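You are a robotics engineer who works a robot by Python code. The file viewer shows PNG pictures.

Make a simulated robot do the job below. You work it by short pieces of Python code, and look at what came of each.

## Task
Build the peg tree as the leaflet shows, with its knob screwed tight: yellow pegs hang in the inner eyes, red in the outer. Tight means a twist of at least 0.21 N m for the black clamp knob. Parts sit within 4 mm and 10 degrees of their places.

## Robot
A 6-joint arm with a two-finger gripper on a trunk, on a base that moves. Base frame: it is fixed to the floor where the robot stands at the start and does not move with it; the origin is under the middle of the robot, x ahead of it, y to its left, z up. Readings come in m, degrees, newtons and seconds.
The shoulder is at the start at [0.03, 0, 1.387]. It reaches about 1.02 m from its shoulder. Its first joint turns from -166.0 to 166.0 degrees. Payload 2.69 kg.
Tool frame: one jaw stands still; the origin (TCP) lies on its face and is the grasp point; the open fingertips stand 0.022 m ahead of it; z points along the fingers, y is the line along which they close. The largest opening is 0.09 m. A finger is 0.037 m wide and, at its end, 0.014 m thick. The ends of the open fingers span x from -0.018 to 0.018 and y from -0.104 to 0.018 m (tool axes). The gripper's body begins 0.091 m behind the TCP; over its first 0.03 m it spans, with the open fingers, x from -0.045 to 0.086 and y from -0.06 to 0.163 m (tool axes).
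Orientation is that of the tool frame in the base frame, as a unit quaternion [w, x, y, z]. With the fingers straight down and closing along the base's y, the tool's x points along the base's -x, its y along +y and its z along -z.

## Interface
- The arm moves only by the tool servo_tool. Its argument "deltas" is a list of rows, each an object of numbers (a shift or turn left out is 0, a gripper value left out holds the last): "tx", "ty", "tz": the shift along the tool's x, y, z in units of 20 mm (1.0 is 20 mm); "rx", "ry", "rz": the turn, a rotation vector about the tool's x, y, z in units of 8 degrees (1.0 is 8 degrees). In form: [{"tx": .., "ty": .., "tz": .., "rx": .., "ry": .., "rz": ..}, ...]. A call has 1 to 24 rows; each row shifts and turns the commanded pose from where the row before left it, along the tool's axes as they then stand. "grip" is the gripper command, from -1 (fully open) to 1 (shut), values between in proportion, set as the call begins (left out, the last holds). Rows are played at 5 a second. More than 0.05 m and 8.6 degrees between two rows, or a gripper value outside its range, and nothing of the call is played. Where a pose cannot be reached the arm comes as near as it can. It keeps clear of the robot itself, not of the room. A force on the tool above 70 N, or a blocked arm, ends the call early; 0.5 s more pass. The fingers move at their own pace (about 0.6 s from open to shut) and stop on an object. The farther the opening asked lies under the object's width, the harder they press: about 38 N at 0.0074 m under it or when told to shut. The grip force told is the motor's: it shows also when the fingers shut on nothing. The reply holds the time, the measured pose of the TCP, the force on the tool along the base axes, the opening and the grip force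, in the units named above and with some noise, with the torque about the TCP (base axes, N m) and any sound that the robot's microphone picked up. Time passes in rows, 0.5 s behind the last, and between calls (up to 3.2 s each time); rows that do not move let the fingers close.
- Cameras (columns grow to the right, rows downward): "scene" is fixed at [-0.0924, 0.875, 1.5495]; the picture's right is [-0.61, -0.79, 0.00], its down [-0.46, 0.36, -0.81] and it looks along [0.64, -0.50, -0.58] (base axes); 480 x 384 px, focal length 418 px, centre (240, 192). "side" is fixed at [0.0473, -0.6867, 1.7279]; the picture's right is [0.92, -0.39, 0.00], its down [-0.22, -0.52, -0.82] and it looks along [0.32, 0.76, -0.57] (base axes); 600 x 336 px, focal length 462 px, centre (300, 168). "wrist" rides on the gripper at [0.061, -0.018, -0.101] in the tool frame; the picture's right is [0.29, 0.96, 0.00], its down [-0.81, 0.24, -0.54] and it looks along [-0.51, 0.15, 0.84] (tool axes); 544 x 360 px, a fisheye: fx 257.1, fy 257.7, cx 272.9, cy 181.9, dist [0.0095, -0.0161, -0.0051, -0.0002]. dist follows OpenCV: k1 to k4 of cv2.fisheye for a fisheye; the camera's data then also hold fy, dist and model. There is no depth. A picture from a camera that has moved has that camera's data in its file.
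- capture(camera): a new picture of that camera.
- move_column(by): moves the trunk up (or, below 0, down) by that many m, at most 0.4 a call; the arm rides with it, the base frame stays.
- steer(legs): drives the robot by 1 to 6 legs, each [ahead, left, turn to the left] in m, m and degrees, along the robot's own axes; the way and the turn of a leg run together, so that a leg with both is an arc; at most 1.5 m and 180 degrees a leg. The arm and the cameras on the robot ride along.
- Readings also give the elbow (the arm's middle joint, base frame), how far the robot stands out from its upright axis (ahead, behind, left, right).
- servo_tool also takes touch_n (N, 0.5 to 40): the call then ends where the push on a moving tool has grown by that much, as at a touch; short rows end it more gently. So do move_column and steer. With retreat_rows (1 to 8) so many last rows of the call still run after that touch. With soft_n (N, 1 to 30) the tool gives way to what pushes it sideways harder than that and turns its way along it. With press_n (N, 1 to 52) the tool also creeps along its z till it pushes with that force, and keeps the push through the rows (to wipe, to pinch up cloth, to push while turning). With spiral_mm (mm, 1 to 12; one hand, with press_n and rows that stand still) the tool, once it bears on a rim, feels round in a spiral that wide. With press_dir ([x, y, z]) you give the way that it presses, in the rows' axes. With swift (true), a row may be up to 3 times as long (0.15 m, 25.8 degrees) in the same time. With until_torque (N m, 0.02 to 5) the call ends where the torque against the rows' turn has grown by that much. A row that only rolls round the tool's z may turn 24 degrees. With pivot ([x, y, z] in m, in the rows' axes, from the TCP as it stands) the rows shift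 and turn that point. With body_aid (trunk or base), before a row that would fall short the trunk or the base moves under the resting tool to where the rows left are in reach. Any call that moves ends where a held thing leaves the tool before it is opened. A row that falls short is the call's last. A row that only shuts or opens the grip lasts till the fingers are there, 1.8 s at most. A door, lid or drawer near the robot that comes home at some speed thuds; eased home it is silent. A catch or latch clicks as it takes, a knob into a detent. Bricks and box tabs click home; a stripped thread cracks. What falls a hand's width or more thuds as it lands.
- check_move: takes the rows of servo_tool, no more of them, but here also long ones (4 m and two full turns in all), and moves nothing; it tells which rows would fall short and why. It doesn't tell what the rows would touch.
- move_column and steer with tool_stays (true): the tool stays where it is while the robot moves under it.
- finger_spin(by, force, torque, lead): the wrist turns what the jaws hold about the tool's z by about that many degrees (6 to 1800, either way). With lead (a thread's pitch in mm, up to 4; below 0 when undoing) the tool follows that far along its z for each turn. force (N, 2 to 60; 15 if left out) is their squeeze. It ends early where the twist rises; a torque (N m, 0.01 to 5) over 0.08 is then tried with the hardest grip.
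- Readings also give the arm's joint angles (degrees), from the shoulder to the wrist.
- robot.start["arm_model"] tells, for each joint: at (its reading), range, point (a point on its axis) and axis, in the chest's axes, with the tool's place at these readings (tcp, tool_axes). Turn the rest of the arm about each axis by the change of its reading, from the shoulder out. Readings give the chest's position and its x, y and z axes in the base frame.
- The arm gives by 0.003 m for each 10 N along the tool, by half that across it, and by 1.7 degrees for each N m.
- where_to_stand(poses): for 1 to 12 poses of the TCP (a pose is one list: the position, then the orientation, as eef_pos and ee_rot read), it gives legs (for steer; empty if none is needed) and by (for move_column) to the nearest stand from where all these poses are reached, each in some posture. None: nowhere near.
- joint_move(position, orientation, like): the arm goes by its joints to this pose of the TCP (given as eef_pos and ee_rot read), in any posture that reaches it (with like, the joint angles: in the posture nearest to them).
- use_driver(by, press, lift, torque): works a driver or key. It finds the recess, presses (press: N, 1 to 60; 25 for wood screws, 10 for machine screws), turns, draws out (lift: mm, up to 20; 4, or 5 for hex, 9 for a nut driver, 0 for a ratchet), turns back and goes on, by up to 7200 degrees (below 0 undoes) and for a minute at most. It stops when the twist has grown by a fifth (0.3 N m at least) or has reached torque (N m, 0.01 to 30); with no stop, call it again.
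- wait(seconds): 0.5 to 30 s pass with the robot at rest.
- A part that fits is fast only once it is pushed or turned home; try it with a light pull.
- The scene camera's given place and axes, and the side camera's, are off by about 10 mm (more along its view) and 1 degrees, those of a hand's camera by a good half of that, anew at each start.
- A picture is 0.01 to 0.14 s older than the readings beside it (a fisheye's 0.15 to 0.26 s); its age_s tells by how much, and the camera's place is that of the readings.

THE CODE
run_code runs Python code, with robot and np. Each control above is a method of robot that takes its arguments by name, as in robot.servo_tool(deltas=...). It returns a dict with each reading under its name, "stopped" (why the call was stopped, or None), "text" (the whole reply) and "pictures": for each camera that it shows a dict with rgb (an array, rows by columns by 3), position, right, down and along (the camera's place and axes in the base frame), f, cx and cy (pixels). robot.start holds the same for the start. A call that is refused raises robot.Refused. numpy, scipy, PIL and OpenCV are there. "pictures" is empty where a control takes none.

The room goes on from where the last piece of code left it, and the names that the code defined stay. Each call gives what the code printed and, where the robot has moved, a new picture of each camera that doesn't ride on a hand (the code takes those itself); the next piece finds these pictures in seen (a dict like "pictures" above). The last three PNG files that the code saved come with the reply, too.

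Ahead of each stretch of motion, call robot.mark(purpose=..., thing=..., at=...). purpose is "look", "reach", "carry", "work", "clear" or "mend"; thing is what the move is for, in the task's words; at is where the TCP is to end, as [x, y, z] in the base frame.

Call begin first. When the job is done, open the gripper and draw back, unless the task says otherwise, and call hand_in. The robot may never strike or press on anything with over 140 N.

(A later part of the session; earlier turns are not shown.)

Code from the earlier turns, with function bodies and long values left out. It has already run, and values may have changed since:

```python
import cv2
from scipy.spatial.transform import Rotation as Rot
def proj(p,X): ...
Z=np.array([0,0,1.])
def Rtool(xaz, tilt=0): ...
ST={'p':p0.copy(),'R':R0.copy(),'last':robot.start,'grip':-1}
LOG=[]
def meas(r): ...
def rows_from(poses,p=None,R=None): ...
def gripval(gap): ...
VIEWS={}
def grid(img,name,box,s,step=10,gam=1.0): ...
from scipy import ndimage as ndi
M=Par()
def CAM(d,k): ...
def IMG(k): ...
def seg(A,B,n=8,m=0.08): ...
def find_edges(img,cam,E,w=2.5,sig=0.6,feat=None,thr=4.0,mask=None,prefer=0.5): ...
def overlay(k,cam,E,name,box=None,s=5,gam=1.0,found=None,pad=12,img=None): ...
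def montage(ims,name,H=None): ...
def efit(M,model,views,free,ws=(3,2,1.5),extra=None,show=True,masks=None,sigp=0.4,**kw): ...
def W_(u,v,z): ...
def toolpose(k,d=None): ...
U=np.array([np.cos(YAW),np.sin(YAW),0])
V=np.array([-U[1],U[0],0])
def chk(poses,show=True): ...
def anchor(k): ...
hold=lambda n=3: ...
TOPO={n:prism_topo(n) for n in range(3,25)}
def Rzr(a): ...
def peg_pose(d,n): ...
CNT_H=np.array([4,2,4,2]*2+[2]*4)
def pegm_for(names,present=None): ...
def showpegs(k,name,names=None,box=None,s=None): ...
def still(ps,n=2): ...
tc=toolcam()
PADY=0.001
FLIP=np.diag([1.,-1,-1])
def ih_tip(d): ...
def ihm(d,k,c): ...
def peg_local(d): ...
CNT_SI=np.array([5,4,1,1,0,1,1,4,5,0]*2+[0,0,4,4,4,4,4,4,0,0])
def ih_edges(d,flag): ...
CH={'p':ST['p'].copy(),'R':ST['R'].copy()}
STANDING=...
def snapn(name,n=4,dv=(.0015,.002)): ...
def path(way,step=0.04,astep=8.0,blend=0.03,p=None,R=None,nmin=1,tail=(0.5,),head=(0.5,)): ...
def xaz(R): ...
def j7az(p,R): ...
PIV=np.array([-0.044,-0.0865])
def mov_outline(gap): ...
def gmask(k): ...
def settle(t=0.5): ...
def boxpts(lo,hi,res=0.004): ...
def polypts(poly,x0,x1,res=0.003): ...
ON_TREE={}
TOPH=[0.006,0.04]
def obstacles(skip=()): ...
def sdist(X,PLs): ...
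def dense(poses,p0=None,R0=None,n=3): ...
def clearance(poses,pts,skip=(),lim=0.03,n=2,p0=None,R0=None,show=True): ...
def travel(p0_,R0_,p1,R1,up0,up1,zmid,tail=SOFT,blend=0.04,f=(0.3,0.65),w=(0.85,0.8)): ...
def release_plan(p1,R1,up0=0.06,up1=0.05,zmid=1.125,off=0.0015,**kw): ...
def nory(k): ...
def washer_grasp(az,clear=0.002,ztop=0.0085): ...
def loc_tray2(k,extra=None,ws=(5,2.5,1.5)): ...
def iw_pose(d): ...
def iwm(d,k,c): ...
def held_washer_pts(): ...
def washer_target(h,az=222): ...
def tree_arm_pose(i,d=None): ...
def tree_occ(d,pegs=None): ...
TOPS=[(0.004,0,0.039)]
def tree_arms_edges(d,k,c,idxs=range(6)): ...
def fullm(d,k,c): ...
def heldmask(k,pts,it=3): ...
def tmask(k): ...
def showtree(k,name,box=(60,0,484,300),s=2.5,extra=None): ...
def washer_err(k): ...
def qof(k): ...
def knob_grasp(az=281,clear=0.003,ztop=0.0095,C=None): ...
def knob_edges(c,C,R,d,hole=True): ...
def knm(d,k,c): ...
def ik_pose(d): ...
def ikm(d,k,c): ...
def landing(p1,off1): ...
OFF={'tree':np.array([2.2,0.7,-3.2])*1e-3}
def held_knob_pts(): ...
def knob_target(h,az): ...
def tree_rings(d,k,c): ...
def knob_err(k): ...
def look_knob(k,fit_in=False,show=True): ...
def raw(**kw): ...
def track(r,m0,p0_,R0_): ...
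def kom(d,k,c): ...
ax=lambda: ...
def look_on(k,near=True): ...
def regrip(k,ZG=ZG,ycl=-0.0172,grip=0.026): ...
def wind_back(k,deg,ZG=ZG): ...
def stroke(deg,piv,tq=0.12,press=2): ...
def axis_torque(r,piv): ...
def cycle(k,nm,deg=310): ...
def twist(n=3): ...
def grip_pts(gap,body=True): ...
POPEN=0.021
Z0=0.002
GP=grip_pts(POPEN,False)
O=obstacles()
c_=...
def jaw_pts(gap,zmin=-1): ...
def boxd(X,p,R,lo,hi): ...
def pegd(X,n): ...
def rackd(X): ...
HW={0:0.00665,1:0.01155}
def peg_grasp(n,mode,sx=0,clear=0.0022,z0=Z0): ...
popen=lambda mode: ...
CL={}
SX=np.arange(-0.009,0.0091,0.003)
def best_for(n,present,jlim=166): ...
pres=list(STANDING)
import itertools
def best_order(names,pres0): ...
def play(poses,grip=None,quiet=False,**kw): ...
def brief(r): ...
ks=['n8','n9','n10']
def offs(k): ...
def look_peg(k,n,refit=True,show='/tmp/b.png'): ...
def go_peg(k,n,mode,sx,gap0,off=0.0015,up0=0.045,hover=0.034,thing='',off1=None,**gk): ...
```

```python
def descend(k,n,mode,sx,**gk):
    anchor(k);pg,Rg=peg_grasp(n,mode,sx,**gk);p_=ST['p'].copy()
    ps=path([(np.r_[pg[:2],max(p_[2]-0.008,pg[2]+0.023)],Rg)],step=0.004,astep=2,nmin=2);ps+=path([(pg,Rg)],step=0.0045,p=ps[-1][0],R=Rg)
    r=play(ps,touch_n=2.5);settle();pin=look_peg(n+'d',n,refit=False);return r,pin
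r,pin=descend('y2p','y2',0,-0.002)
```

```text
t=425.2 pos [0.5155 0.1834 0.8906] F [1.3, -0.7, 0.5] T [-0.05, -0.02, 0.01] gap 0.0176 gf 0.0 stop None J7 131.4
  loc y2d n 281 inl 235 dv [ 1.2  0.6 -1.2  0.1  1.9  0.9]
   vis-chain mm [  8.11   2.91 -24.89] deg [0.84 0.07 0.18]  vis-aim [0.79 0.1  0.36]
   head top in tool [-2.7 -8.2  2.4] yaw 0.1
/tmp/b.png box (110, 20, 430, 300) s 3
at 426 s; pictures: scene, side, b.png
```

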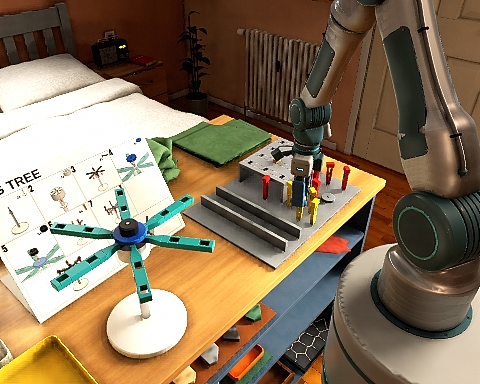

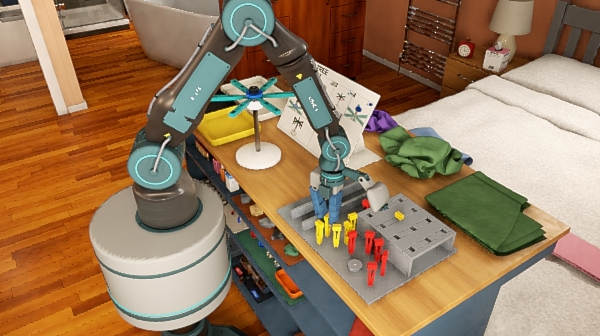

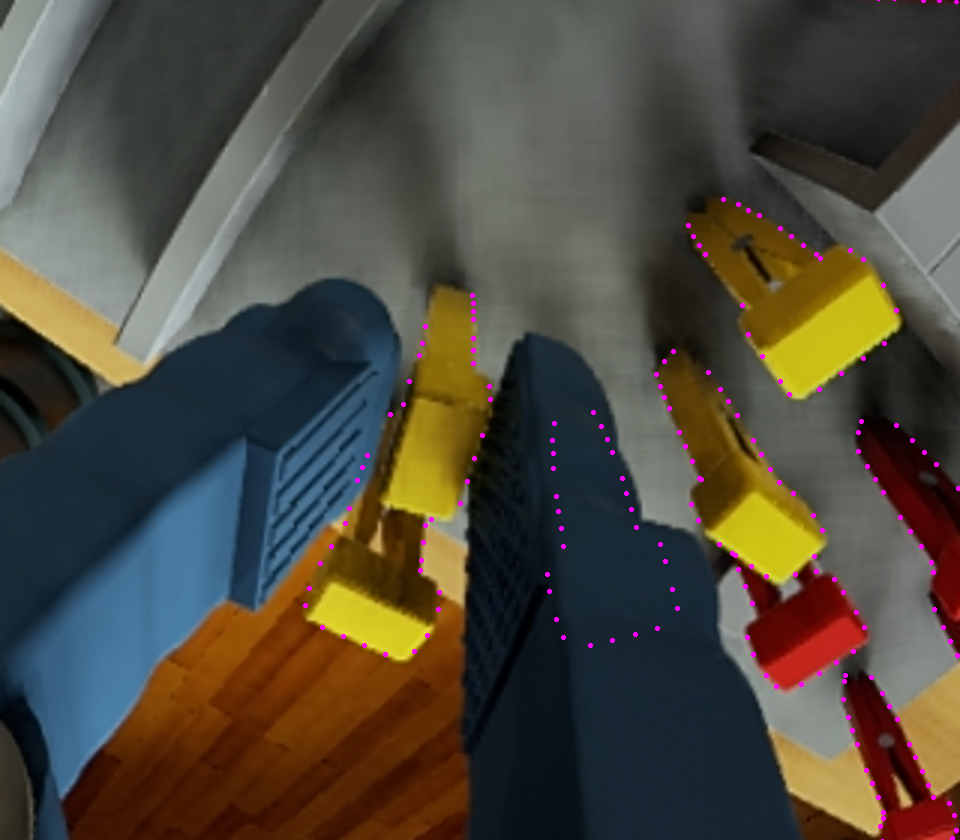

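```python
IH0=FLIP.copy()
def ih_pose(d): return d['ih'][:3],Rot.from_rotvec(d['ih'][3:]).as_matrix()@IH0
PEGP=np.vstack([boxpts((-0.0116,-0.0067,-0.013),(0.0116,0.0067,0),0.004),boxpts((-0.008,-0.0046,-0.0802),(0.008,0.0046,-0.013),0.004)])
def held_peg_pts(): p,R=ih_pose(M.v);return PEGP@R.T+p
def ihmask(k):
    g=VIEWS[k]['gap'];m=np.zeros((360,544),np.uint8);J=jaw_pts(g)
    cv2.fillConvexPoly(m,cv2.convexHull(np.round(proj(tc,J)).astype(np.int32)),1)
    F_=polypts(np.array([(0.0015,-0.09),(0.0015,0.022),(0.016,0.022),(0.016,-0.09)]),-0.016,0.017);cv2.fillConvexPoly(m,cv2.convexHull(np.round(proj(tc,F_)).astype(np.int32)),1)
    return ~ndi.binary_dilation(m>0,iterations=1)
def close_peg(n,mode,pin):
    global IH0
    anchor(n+'d');r=play(hold(3),grip=gripval(2*HW[mode%2]-0.0055))
    if n in STANDING: STANDING.remove(n)
    IH0=FLIP.copy() if mode%2==0 else FLIP@Rzr(np.pi/2)
    M.add('ih',[pin[0],PADY-HW[mode%2],pin[2],0.02,0,0],[.0008,.0005,.0007,.03,.02,.03]);HELD[:]=[n,mode]
    snapn(n+'g',5);loc_tray2(n+'g');return r
HELD=[None,0]
def eye_pose(i,j):
    p,R=tree_arm_pose(i);return p+R[:,0]*M.v['eye'][j],R
def peg_target(i,j,h,az):
    """tool pose with the peg's tip h over the eye; az is the rough heading of the tool"""
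    q,Re=eye_pose(i,j);p,R=ih_pose(M.v);c=[Re@Rzr(f*np.pi)@R.T for f in (0,1)];Rt=min(c,key=lambda A:abs((xaz(A)-az+180)%360-180))
    return q+h*Re[:,2]-Rt@ih_tip(M.v),Rt
def carry_peg(i,j,az,h=0.007):
    n=HELD[0];anchor(n+'g');p1,R1=peg_target(i,j,h,az);ff=landing(p1,OFF['tree']);p0_,R0_=ST['p'].copy(),ST['R'].copy()
    up=path([(p0_+0.07*Z,R0_)],step=0.03,head=(0.2,0.6),tail=(1,))
    ps=up+still(travel(up[-1][0],R0_,p1-ff,R1,0.045,0.035,1.195,f=(0.36,0.68),w=(0.9,0.8)),1)
    res=clearance(ps,np.vstack([grip_pts(0.013+0.01*(HELD[1]%2)),held_peg_pts()]),lim=0.02);print('  rows',len(ps),'ff',np.round(ff*1000,1))
    if not chk(ps,False) or not all(v[0]>0.012 or (v[1]<6 and v[0]>0.001) or (v[1]>len(ps)-6 and k=='tarm%d'%i) for k,v in res.items()): return None
    robot.mark(purpose='carry',thing={'y':'yellow peg into an inner eye','r':'red peg into an outer eye'}[n[0]],at=[float(x) for x in peg_target(i,j,-0.06,az)[0]])
    r=play(ps);settle();return r
def peg_err(k,i,j):
    pt,Rt=toolpose(k);p,R=ih_pose(M.v);q,Re=eye_pose(i,j);e=Re.T@(pt+Rt@ih_tip(M.v)-q);A=Re.T@Rt@R
    if A[0,0]<0: A=A@Rzr(np.pi)
    a=np.degrees(Rot.from_matrix(A).as_rotvec());print('  tip - eye (along, across, up) mm',np.round(e*1000,2),'deg',np.round(a,2));return e,a
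def look_eye(k,i,j,prev=(),fit_in=True,name='/tmp/a.png'):
    v=snapn(k,6,(.002,.002));v['held']=[held_peg_pts()];v['on_tree']=dict(ON_TREE)
    F=efit(M,fullm,[k],['dv_'+k,'pyaw'],ws=(6,3),masks=tmask,thr=5,show=False)
    M.add('ta%d'%i,M.v['ta%d'%i],[.0003,.0003,.0003,.005,.005,.005]);M.add('pyaw',M.v['pyaw'],0.01)
    F=efit(M,fullm,[k],['dv_'+k,'pyaw','ta%d'%i],ws=(2,1.5),masks=tmask,thr=5,show=False)
    print('  n',int(F[k][2].sum()),'yaw',np.round(np.degrees(M.v['pyaw']),2),'vis-read',np.round((toolpose(k)[0]-v['tool'][0])*1000,1),'vis-aim',np.round((toolpose(k)[0]-ST['p'])*1000,1));OFF['tree']=offs(k)
    if fit_in:
        F=efit(M,ihm,list(prev)+[k],['ih'],ws=(4,2.5,1.5),masks=ihmask,thr=5,show=False);print('  in hand',np.round(M.v['ih']*[1e3,1e3,1e3,57.3,57.3,57.3],2),'n',int(F[k][2].sum()))
    e=peg_err(k,i,j);c=CAM(M.v,k);E=ihm(M.v,k,c);E=E[E[:,6]>0]
    montage([showtree(k,None,box=(100,0,440,260),s=2.3),showtree(k,None,box=(215,85,285,200),s=5.2,extra=E)],name);return e
r=close_peg('y2',0,pin)
if 0.010<r['finger_gap']<0.015:
    r=carry_peg(0,0,102)
    if r: e,a=look_eye('y2t',0,0)
```

```text
t=426.6 pos [0.5167 0.1834 0.8905] F [-0.2, -0.9, 0.0] T [0.02, -0.02, 0.0] gap 0.013 gf 22.7 stop None J7 130.3
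   > mean force: [0.15, -0.09, 0.29]
  loc y2g n 260 inl 226 dv [ 0.3  0.8 -1.3 -1.3  1.9  0.9]
   vis-chain mm [  8.14   2.16 -25.23] deg [ 1.17 -0.01  0.28]  vis-aim [ 0.04 -0.75 -0.34]
  clear: tarm0 6.0@23, y1 6.8@0, y3 9.8@0, stud 12.3@20
  rows 25 ff [-3.3  3.5  1. ]
t=433.7 pos [0.4555 0.7603 1.1408] F [-0.5, 0.6, -0.4] T [0.01, -0.01, -0.02] gap 0.013 gf 22.7 stop None J7 130.2
  n 212 yaw 101.9 vis-read [-2.9  2.4 -0.1] vis-aim [-3.6  3.7 -1.5]
  in hand [-2.44 -5.23  2.09  0.76 -0.78  2.97] n 29
  tip - eye (along, across, up) mm [-0.76 -1.07  4.65] deg [-0.68  1.25 -3.17]
at 434 s; pictures: scene, side, a.png
```

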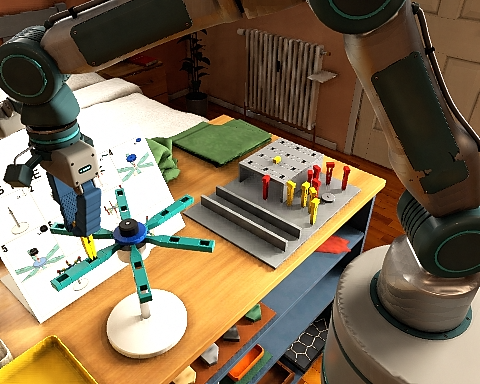

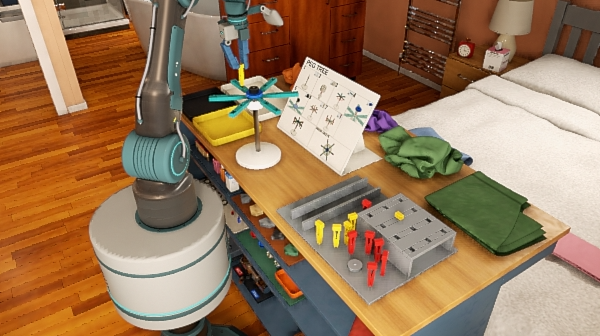

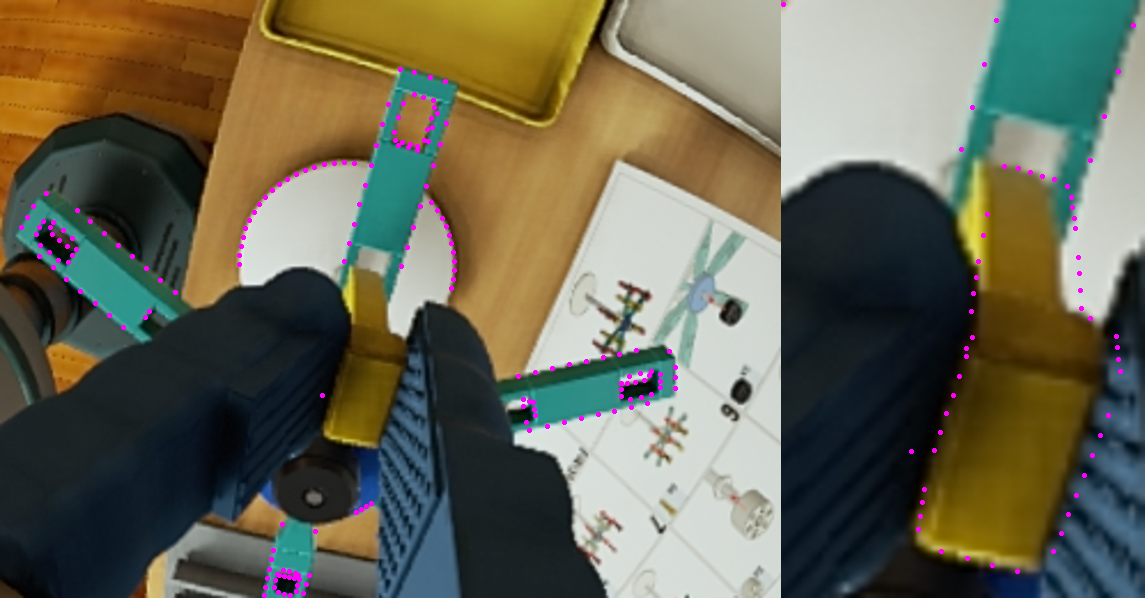

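```python
def chroma(I,col):
    I=np.asarray(I,float);s=I.sum(-1)+25
    return (np.minimum(I[...,0],I[...,1]*1.15)-I[...,2])/s if col=='y' else (I[...,0]-np.maximum(I[...,1],I[...,2]))/s
def peg_sil(d,ss=4,box=(200,80,300,210)):
    p,R=ih_pose(d);m=np.zeros(((box[3]-box[1])*ss,(box[2]-box[0])*ss),np.uint8)
    for v in peg_local(d):
        _,edges=TOPO[len(v)//2];Vt=v@R.T+p;X=np.vstack([Vt,0.5*(Vt[:,None]+Vt[None]).reshape(-1,3)])
        uv=(proj(tc,X)-box[:2]+0.5)*ss-0.5;cv2.fillConvexPoly(m,cv2.convexHull(np.round(uv*16).astype(np.int32)),255,cv2.LINE_AA,4)
    return cv2.GaussianBlur(cv2.resize(m.astype(np.float32)/255,None,fx=1/ss,fy=1/ss,interpolation=cv2.INTER_AREA),(0,0),0.8)
k='y2t';Cc=chroma(IMG(k),'y')
im1=grid(np.repeat(np.clip(Cc*500,0,255)[...,None],3,2),'/tmp/t.png',(215,85,285,200),7)
im2=grid(IMG(k)*(0.5+0.5*ihmask(k))[...,None],'/tmp/t.png',(215,85,285,200),7,gam=0.6)
im3=grid(IMG('y2g'),'/tmp/t.png',(215,85,285,200),7,gam=0.6);montage([im1,im2,im3],'/tmp/t.png')
print(CNT_H,CNT_SI)
```

```text
[4 2 4 2 4 2 4 2 2 2 2 2] [5 4 1 1 0 1 1 4 5 0 5 4 1 1 0 1 1 4 5 0 0 0 4 4 4 4 4 4 0 0]
at 434 s; pictures: t.png
```

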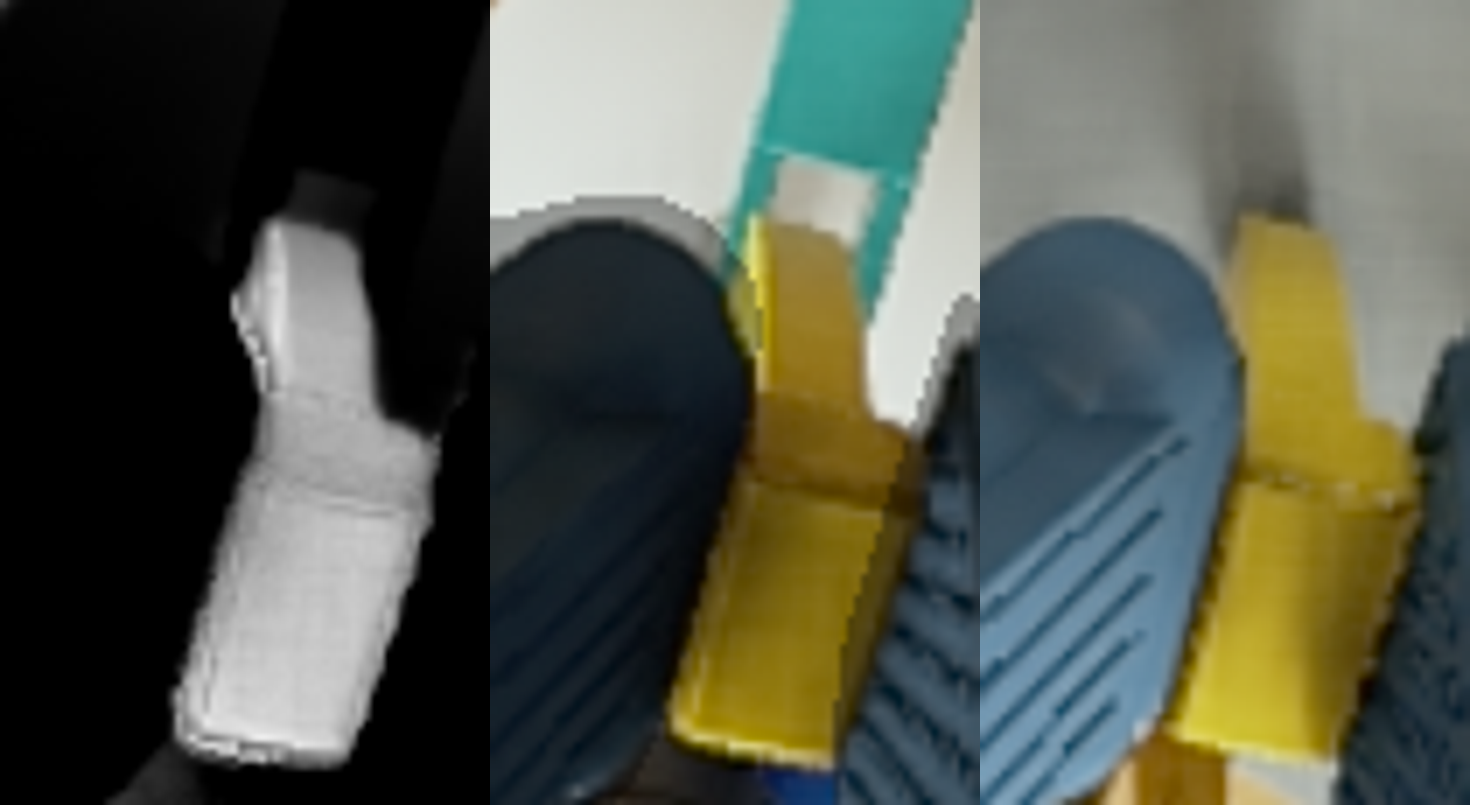

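```python
def jawmask(k,it=1):
    g=VIEWS[k]['gap'];m=np.zeros((360,544),np.uint8);J=jaw_pts(g);nr=19*18
    for P_ in (J[:nr],J[nr:]): cv2.fillConvexPoly(m,cv2.convexHull(np.round(proj(tc,P_)).astype(np.int32)),1)
    return ~ndi.binary_dilation(m>0,iterations=it)
def chroma_edges(img,E,Cn,w,col):
    """E in the tool frame; Cn = a point inside for each sample"""
    uv=proj(tc,E[:,:3]);t=proj(tc,E[:,:3]+1e-4*E[:,3:6])-uv;t/=np.linalg.norm(t,axis=1,keepdims=True)+1e-12;nn=np.c_[-t[:,1],t[:,0]]
    sil=peg_sil(M.v);smp=lambda xy:ndi.map_coordinates(sil,[xy[:,1]-80,xy[:,0]-200],order=1);nn*=np.sign(smp(uv-1.5*nn)-smp(uv+1.5*nn)+1e-9)[:,None]
    Cc=np.clip(chroma(img,col),0.12 if col=='y' else 0.15,1);s=np.arange(-w-1,w+1.01,0.2);xy=uv[:,None]+s[None,:,None]*nn[:,None]
    pr=ndi.map_coordinates(Cc,[xy[...,1],xy[...,0]],order=1);g=-ndi.gaussian_filter1d(pr,4,axis=1,order=1,mode='nearest')/0.2;g[:,np.abs(s)>w]=0
    j=g.argmax(1);return uv+s[j][:,None]*nn,nn,(g.max(1)>0.02)&(np.abs(s[j])<w-0.1)
def fit_ih(ks,col,coarse=True):
    for w in ((6,3) if coarse else ())+(1.3,1.0):
        E=ih_edges(M.v,True);F=[]
        for k in ks:
            if w>2: q,nn,ok=chroma_edges(IMG(k),E,None,w,col)
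            else: q,nn,ok=find_edges(IMG(k),tc,E,w,thr=4)
            uv=proj(tc,E[:,:3]);mk=jawmask(k);ok=ok&(E[:,6]>0)&mk[q[:,1].round().astype(int),q[:,0].round().astype(int)]&mk[uv[:,1].round().astype(int),uv[:,0].round().astype(int)];F.append((q,nn,ok))
        wt=np.where(E[:,2]>0.03,1.0,0.6)
        def fun(d):
            uv=proj(tc,ih_edges(d,False)[:,:3]);return np.concatenate([(np.sum((uv-q)*nn,1)*wt/0.4)[ok] for q,nn,ok in F])
        M.fit(fun,['ih'],loss='cauchy',show=False)
    print('  in hand',np.round(M.v['ih']*[1e3,1e3,1e3,57.3,57.3,57.3],2),'n',[int(f[2].sum()) for f in F],'rms %.2f'%np.sqrt(np.mean(fun(M.v)**2)),'tip',np.round(ih_tip(M.v)*1000,2));return F
def show_tip(k,name,i=None,j=None):
    c=CAM(M.v,k);E=ihm(M.v,k,c);E=E[E[:,6]>0,:6];ims=[]
    if i is not None:
        q,Re=eye_pose(i,j);l,w=M.v['eye'][2:];cs=[q+Re@[a*l/2,b*w/2,0] for a,b in((-1,-1),(1,-1),(1,1),(-1,1))];Ee=np.vstack([seg(cs[n],cs[(n+1)%4],5,0.1) for n in range(4)])
        ims=[showtree(k,None,box=(110,0,430,260),s=2.3),overlay(k,c,Ee,None,box=(235,92,280,152),s=10,gam=0.7)]
    montage(ims+[overlay(k,c,E,None,box=(230,100,285,200),s=6,gam=0.7)],name)
M.add('ih',[pin[0],PADY-HW[0],pin[2],0.02,0,0],[.0008,.0006,.0007,.04,.02,.03])
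F=fit_ih(['y2t'],'y');e,a=peg_err('y2t',0,0);show_tip('y2t','/tmp/a.png',0,0)
```

```text
Traceback (most recent call last):
  File "code144", line 31, in <module>
    F=fit_ih(['y2t'],'y');e,a=peg_err('y2t',0,0);show_tip('y2t','/tmp/a.png',0,0)
  File "code144", line 18, in fit_ih
    uv=proj(tc,E[:,:3]);mk=jawmask(k);ok=ok&(E[:,6]>0)&mk[q[:,1].round().astype(int),q[:,0].round().astype(int)]&mk[uv[:,1].round().astype(int),uv[:,0].round().astype(int)];F.append((q,nn,ok))
                                                       ~~^^^^^^^^^^^^^^^^^^^^^^^^^^^^^^^^^^^^^^^^^^^^^^^^^^^^^^^
IndexError: index -49403879 is out of bounds for axis 0 with size 360
at 434 s; pictures: none, as the robot has not moved
```

```python
def mget(m,uv): uv=np.nan_to_num(uv);return m[np.clip(uv[:,1].round(),0,m.shape[0]-1).astype(int),np.clip(uv[:,0].round(),0,m.shape[1]-1).astype(int)]
def fit_ih(ks,col,coarse=True):
    for w in ((6,3) if coarse else ())+(1.3,1.0):
        E=ih_edges(M.v,True);F=[]
        for k in ks:
            if w>2: q,nn,ok=chroma_edges(IMG(k),E,None,w,col)
            else: q,nn,ok=find_edges(IMG(k),tc,E,w,thr=4)
            uv=proj(tc,E[:,:3]);mk=jawmask(k);ok=ok&(E[:,6]>0)&mget(mk,q)&mget(mk,uv)&(np.linalg.norm(q-uv,axis=1)<w+0.5);F.append((q,nn,ok))
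        wt=np.where(E[:,2]>0.03,1.0,0.6)
        def fun(d):
            uv=proj(tc,ih_edges(d,False)[:,:3]);return np.concatenate([(np.sum((uv-q)*nn,1)*wt/0.4)[ok] for q,nn,ok in F])
        M.fit(fun,['ih'],loss='cauchy',show=False)
    print('  in hand',np.round(M.v['ih']*[1e3,1e3,1e3,57.3,57.3,57.3],2),'n',[int(f[2].sum()) for f in F],'rms %.2f'%np.sqrt(np.mean(fun(M.v)**2)),'tip',np.round(ih_tip(M.v)*1000,2));return F
M.add('ih',[pin[0],PADY-HW[0],pin[2],0.02,0,0],[.0008,.0006,.0007,.04,.02,.03])
F=fit_ih(['y2t'],'y');e,a=peg_err('y2t',0,0);show_tip('y2t','/tmp/a.png',0,0)
```

```text
in hand [-2.66 -5.88  2.49  2.54 -0.67 -0.29] n [29] rms 0.57 tip [-3.6  -9.43 82.59]
  tip - eye (along, across, up) mm [-0.85  2.04  4.25] deg [1.12 1.17 0.08]
at 434 s; pictures: a.png
```

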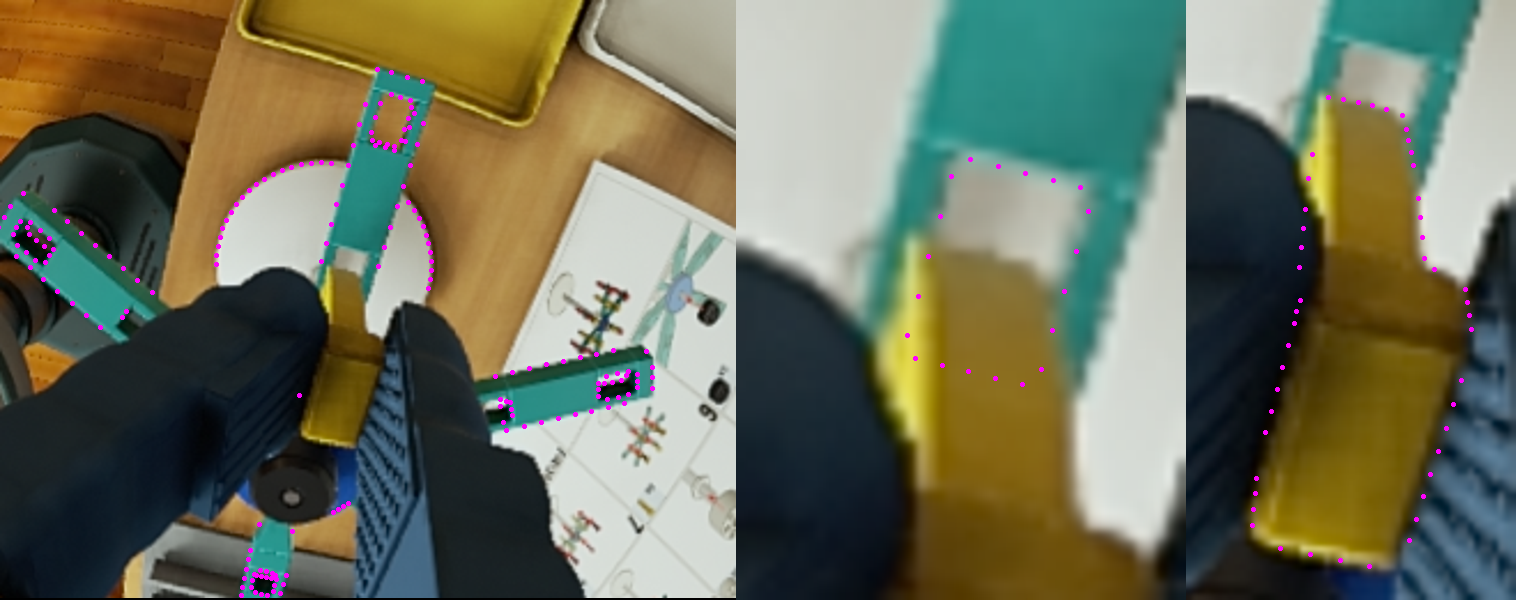

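```python
def look_eye(k,i,j,coarse=False,prev=(),name='/tmp/a.png'):
    v=snapn(k,6,(.002,.002));v['held']=[held_peg_pts()];v['on_tree']=dict(ON_TREE)
    if coarse: fit_ih([k],HELD[0][0],True);v['held']=[held_peg_pts()]
    F=efit(M,fullm,[k],['dv_'+k,'pyaw'],ws=(6,3),masks=tmask,thr=5,show=False)
    M.add('ta%d'%i,M.v['ta%d'%i],[.0003,.0003,.0003,.005,.005,.005]);M.add('pyaw',M.v['pyaw'],0.01)
    F=efit(M,fullm,[k],['dv_'+k,'pyaw','ta%d'%i],ws=(2,1.5),masks=tmask,thr=5,show=False)
    print('  n',int(F[k][2].sum()),'yaw',np.round(np.degrees(M.v['pyaw']),2),'vis-read',np.round((toolpose(k)[0]-v['tool'][0])*1000,1),'vis-aim',np.round((toolpose(k)[0]-ST['p'])*1000,1));OFF['tree']=offs(k)
    if not coarse: fit_ih(list(prev)+[k],HELD[0][0],False)
    e=peg_err(k,i,j);show_tip(k,name,i,j);return e
def nudge_peg(k,i,j,h=0.0018):
    e,a=peg_err(k,i,j);anchor(k);p1,R1=peg_target(i,j,h,xaz(ST['R']));q,Re=eye_pose(i,j)
    if np.abs(a).max()<0.7: R1=ST['R'].copy();p1=ST['p']-Re@[e[0],e[1],e[2]-h]
    return play(still(path([(p1,R1)],step=0.002,astep=0.8,nmin=2),3),quiet=True)
def insert_peg(k,i,j,gain=0.7,touch=2.5):
    e,a=peg_err(k,i,j);anchor(k);q,Re=eye_pose(i,j);pt,Rt=ST['p'].copy(),ST['R'].copy();base=pt-Re@[e[0],e[1]*gain,e[2]]
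    end=-(0.0672-max(0.009-M.v['ih'][2],0)-0.0015);h=min(max(e[2]-0.001,0.0008),0.003) if e[2]>-0.001 else e[2]-0.001;hs=[h]
    while h>end: h=max(h-(0.0016 if h>-0.002 else 0.0049 if h>end+0.006 else 0.003),end);hs.append(h)
    r=play([(base+h*Re[:,2],Rt) for h in hs],touch_n=touch);return r,end
r=nudge_peg('y2t',0,0);e,a=look_eye('y2u',0,0,prev=['y2t'],name='/tmp/c.png')
if abs(e[1])<0.0011 and abs(e[0])<0.002 and e[2]>0:
    r,end=insert_peg('y2u',0,0);settle();e,a=look_eye('y2v',0,0);print(end)
```

```text
tip - eye (along, across, up) mm [-0.85  2.04  4.25] deg [1.12 1.17 0.08]
  n 209 yaw 101.88 vis-read [-2.5  3.  -0.5] vis-aim [ 0.8 -0.9  0.6]
  in hand [-2.63 -5.84  2.47  2.58 -0.66 -0.53] n [35, 32] rms 0.68 tip [-3.58 -9.44 82.57]
  tip - eye (along, across, up) mm [-0.75 -0.18  2.43] deg [ 0.38 -0.08  0.27]
  tip - eye (along, across, up) mm [-0.75 -0.18  2.43] deg [ 0.38 -0.08  0.27]
t=439.2 pos [0.4547 0.7579 1.0781] F [-0.3, 1.9, 0.2] T [0.03, 0.02, -0.03] gap 0.013 gf 22.2 stop None J7 129.7
  n 171 yaw 101.91 vis-read [-2.4  3.6 -0. ] vis-aim [-1.2 -1.   0.7]
  in hand [-2.61 -5.85  2.34  2.14  0.07  0.06] n [16] rms 0.58 tip [-2.5  -8.85 82.47]
  tip - eye (along, across, up) mm [  0.13  -0.24 -58.15] deg [ 0.11 -0.98 -1.03]
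-0.059172189907548994
at 440 s; pictures: scene, side, c.png, a.png
```

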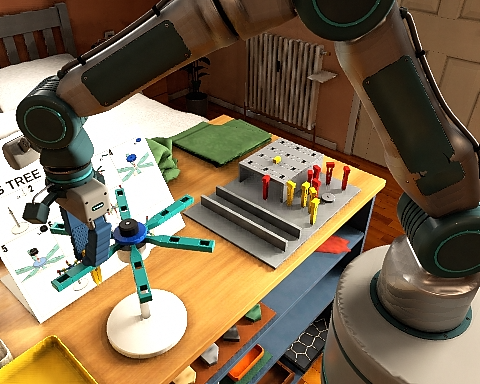

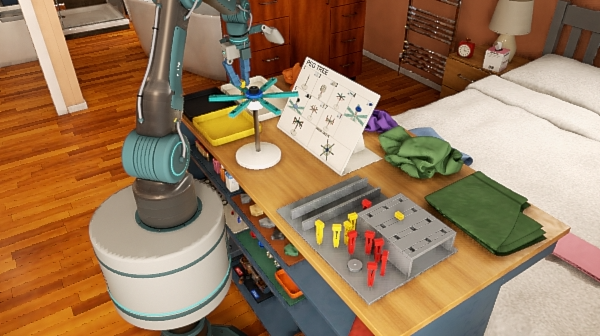

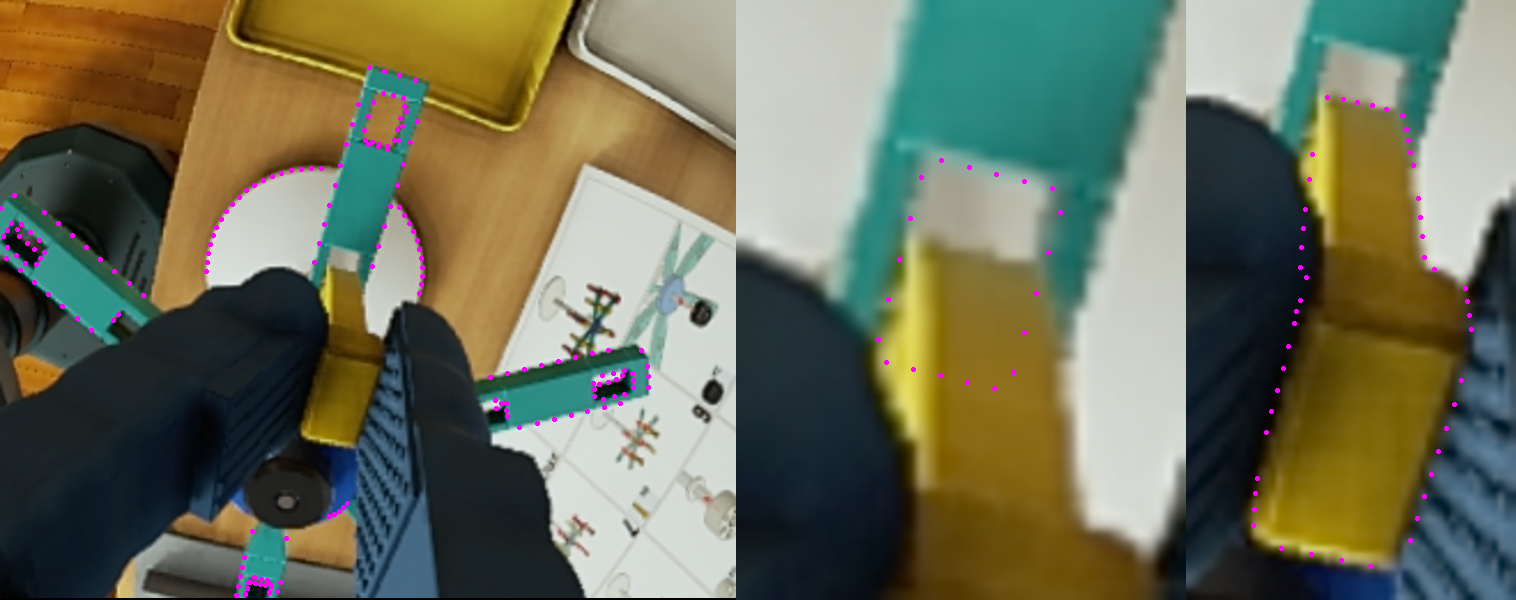

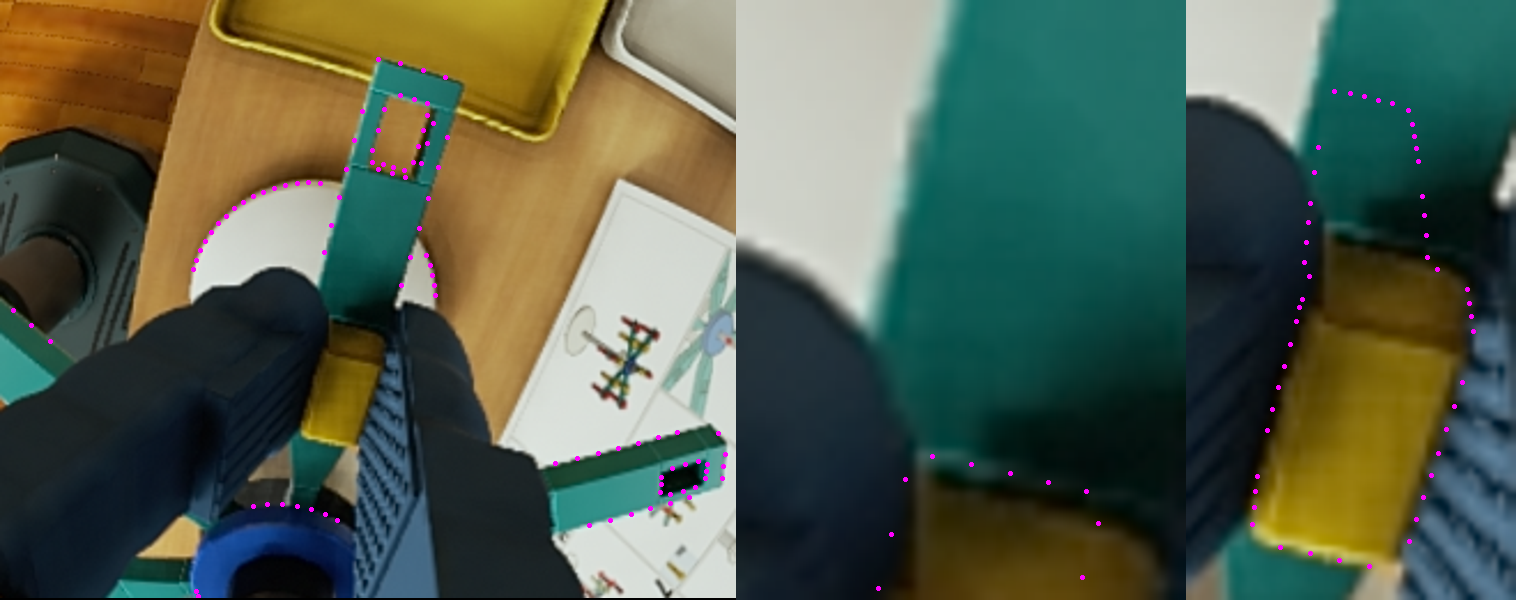

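```python
def room(n,mode,sx,pose=None,**gk):
    pg,Rg=peg_grasp(n,mode,sx,**gk) if pose is None else pose;G=grip_pts(popen(mode),False);G=G[G[:,2]>-0.015];X=np.vstack([G@Rg.T+pg+h*Z for h in (0,0.006,0.012)])
    res={k:pegd(X,k) for k in STANDING if k!=n};res['rack']=rackd(X);s_=sorted(res.items(),key=lambda x:x[1])[:3];print('   room',n,mode,round(sx*1000),[(k,round(float(v)*1000,1)) for k,v in s_]);return s_[0][1]
def next_peg(k,i,j,n,mode,sx,go=True,**gk):
    ON_TREE[i,j]=HELD[0];prev=HELD[0];g0=popen(HELD[1])+0.002
    pin=go_peg(k,n,mode,sx,g0,thing={'y':'yellow peg','r':'red peg'}[prev[0]]+' in its eye',off1=OFF['tray'],**gk)
    if pin is None: print('held back');return None
    if room(n,mode,sx,**gk)<0.003 or not go: return pin
    r,pin=descend(n+'p',n,mode,sx,**gk);return pin
room('y1',0,0);room('y1',0,0.003);room('y1',0,-0.003)
pin=next_peg('y2v',0,0,'y1',0,0)
```

```text
room y1 0 0 [('y3', 9.8), ('y4', 35.7), ('r5', 59.3)]
   room y1 0 3 [('y3', 6.8), ('y4', 33.8), ('r5', 56.4)]
   room y1 0 -3 [('y3', 12.8), ('y4', 37.8), ('y5', 60.4)]
  clear: 
t=446.5 pos [0.4826 0.172  0.9256] F [-0.2, 0.0, -0.5] T [0.0, 0.0, -0.03] gap 0.0197 gf 0.0 stop None J7 53.1
  loc y1p n 222 inl 198 dv [ 1.   0.  -3.  -1.1  2.   0.9]
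   vis-chain mm [  7.79   0.48 -23.66] deg [ 1.04 -0.2  -0.12]  vis-aim [ 4.76 -1.65 -0.4 ]
   y1 moved [-0.33  0.07 -1.15] n 22
   head top in tool [ 1.8 -8.1 37.6] yaw -0.9
/tmp/b.png box (110, 20, 430, 300) s 3
   room y1 0 0 [('y3', 9.4), ('y4', 36.0), ('r5', 59.0)]
t=449.9 pos [0.4805 0.1738 0.8903] F [-0.3, 0.7, 0.3] T [-0.02, -0.04, 0.02] gap 0.0197 gf 0.0 stop None J7 53.6
  loc y1d n 214 inl 189 dv [ 0.8 -0.7  0.1 -1.   1.2  2.7]
   vis-chain mm [  6.6    1.83 -24.78] deg [ 1.19 -0.15  0.38]  vis-aim [-1.32  0.7  -1.14]
   head top in tool [-1.  -6.8  0.9] yaw -0.5
/tmp/b.png box (110, 20, 430, 300) s 3
at 450 s; pictures: scene, side, b.png
```

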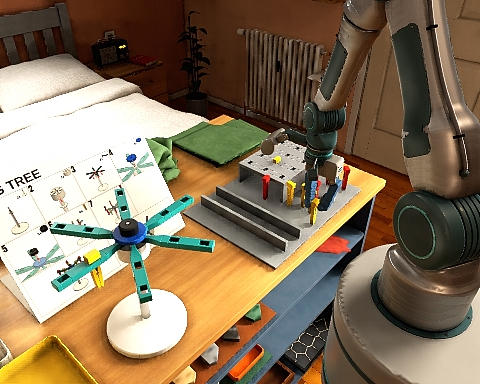

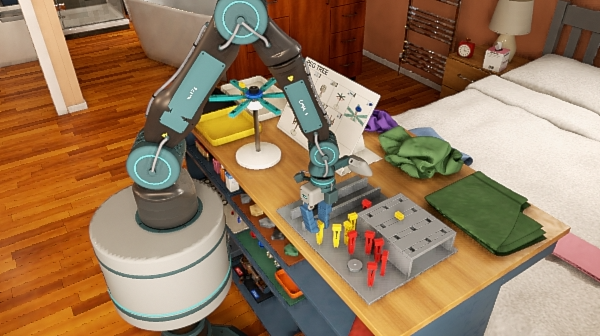

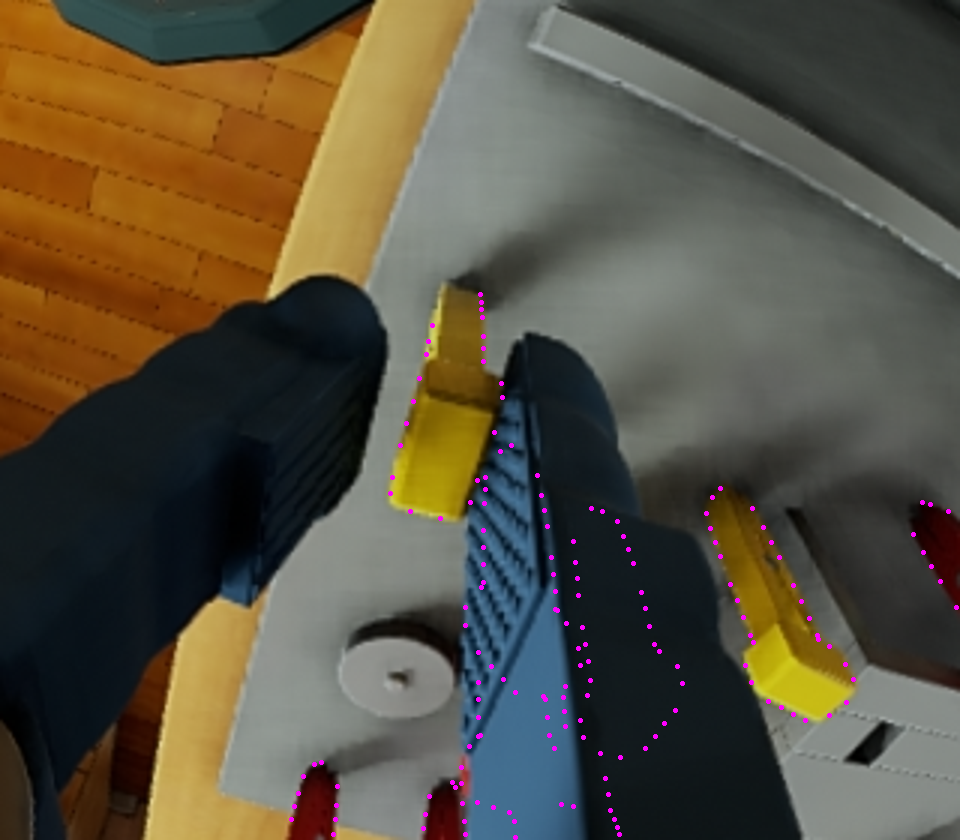

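```python
def close_peg(n,mode,pin):
    global IH0
    anchor(n+'d');r=play(hold(3),grip=gripval(2*HW[mode%2]-0.0055))
    if n in STANDING: STANDING.remove(n)
    IH0=FLIP.copy() if mode%2==0 else FLIP@Rzr(np.pi/2)
    M.add('ih',[pin[0],PADY-HW[mode%2]-0.0002,pin[2],0.035,0,0],[.0008,.0006,.0007,.03,.02,.03]);HELD[:]=[n,mode]
    snapn(n+'g',5);loc_tray2(n+'g');return r
def place_peg(n,mode,pin,i,j,az,fit=True):
    r=close_peg(n,mode,pin)
    if not 2*HW[mode%2]-0.003<r['finger_gap']<2*HW[mode%2]+0.0015: print('odd grip');return None
    if fit: fit_ih([n+'g'],n[0],True)
    r=carry_peg(i,j,az)
    if r is None: print('held back');return None
    return eye_in(n,i,j)
def eye_in(n,i,j):
    k=n+'t';e,a=look_eye(k,i,j,coarse=True,name='/tmp/c.png')
    if abs(e[1])>0.0007 or abs(e[0])>0.002 or np.abs(a[:2]).max()>1.3 or abs(a[2])>2.5 or e[2]>0.009:
        nudge_peg(k,i,j);k=n+'u';e,a=look_eye(k,i,j,prev=[n+'t'],name='/tmp/c.png')
    if abs(e[1])>0.0014 or abs(e[0])>0.0025 or e[2]<-0.0005: print('not centred');return None
    r,end=insert_peg(k,i,j);settle();ih=M.v['ih'].copy();e,a=look_eye(n+'v',i,j);print('  aim',round(end*1000,1));M.v['ih']=ih
    return e[2]<end+0.004
ok=place_peg('y1',0,pin,4,0,162);print(ok)
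```

```text
t=451.6 pos [0.482  0.1752 0.892 ] F [0.0, -0.3, 0.5] T [0.0, 0.0, -0.01] gap 0.0131 gf 22.1 stop None J7 55.5
   > mean force: [0.11, 0.31, 0.79]
  loc y1g n 195 inl 177 dv [ 1.1  0.1 -2.1  0.2  2.2  0.6]
   vis-chain mm [  7.37   2.08 -23.92] deg [ 0.58 -0.09  0.36]  vis-aim [0.77 0.25 0.86]
  in hand [-0.19 -6.34  1.49  1.45 -0.77  0.54] n [28] rms 0.71 tip [-1.25 -8.37 81.65]
  clear: tarm4 1.7@21, y3 7.9@0
  rows 23 ff [-2.4 -0.3  5.3]
t=457.1 pos [0.5447 0.6606 1.1387] F [0.5, 0.6, -1.5] T [0.03, 0.01, 0.0] gap 0.0131 gf 22.2 stop None J7 55.5
  in hand [-0.37 -7.11  1.21  0.67 -0.53  1.91] n [30] rms 0.84 tip [-1.1  -8.06 81.39]
  n 238 yaw 102.06 vis-read [-2.5  1.5  0.7] vis-aim [-1.8 -1.8  3. ]
  tip - eye (along, across, up) mm [ 1.56 -1.43  5.06] deg [ 0.76 -0.14 -2.13]
  tip - eye (along, across, up) mm [ 1.56 -1.43  5.06] deg [ 0.76 -0.14 -2.13]
  n 248 yaw 102.05 vis-read [-3.4  1.4  0.6] vis-aim [0.  0.9 0.3]
  in hand [-0.53 -7.06  1.34  0.71 -0.45  2.99] n [30, 31] rms 0.88 tip [-1.14 -8.07 81.52]
  tip - eye (along, across, up) mm [-0.39  1.22  1.87] deg [ 0.12  0.1  -0.85]
  tip - eye (along, across, up) mm [-0.39  1.22  1.87] deg [ 0.12  0.1  -0.85]
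t=461.8 pos [0.5451 0.6624 1.102 ] F [-1.6, 0.6, -0.5] T [0.03, 0.1, -0.03] gap 0.0131 gf 22.1 stop stopped in row 11: the force on the tool changed by as much as was ask J7 53.3
  n 255 yaw 101.98 vis-read [-2.8  1.4  0.6] vis-aim [-0.2 -0.9  0.4]
  in hand [-0.39 -7.17  1.38 -0.16 -0.38  0.7 ] n [21] rms 0.90 tip [-0.92 -6.94 81.57]
  tip - eye (along, across, up) mm [ -0.38   0.22 -31.59] deg [0.92 0.28 1.06]
  aim -58.0
False
at 462 s; pictures: scene, side, c.png, a.png
```

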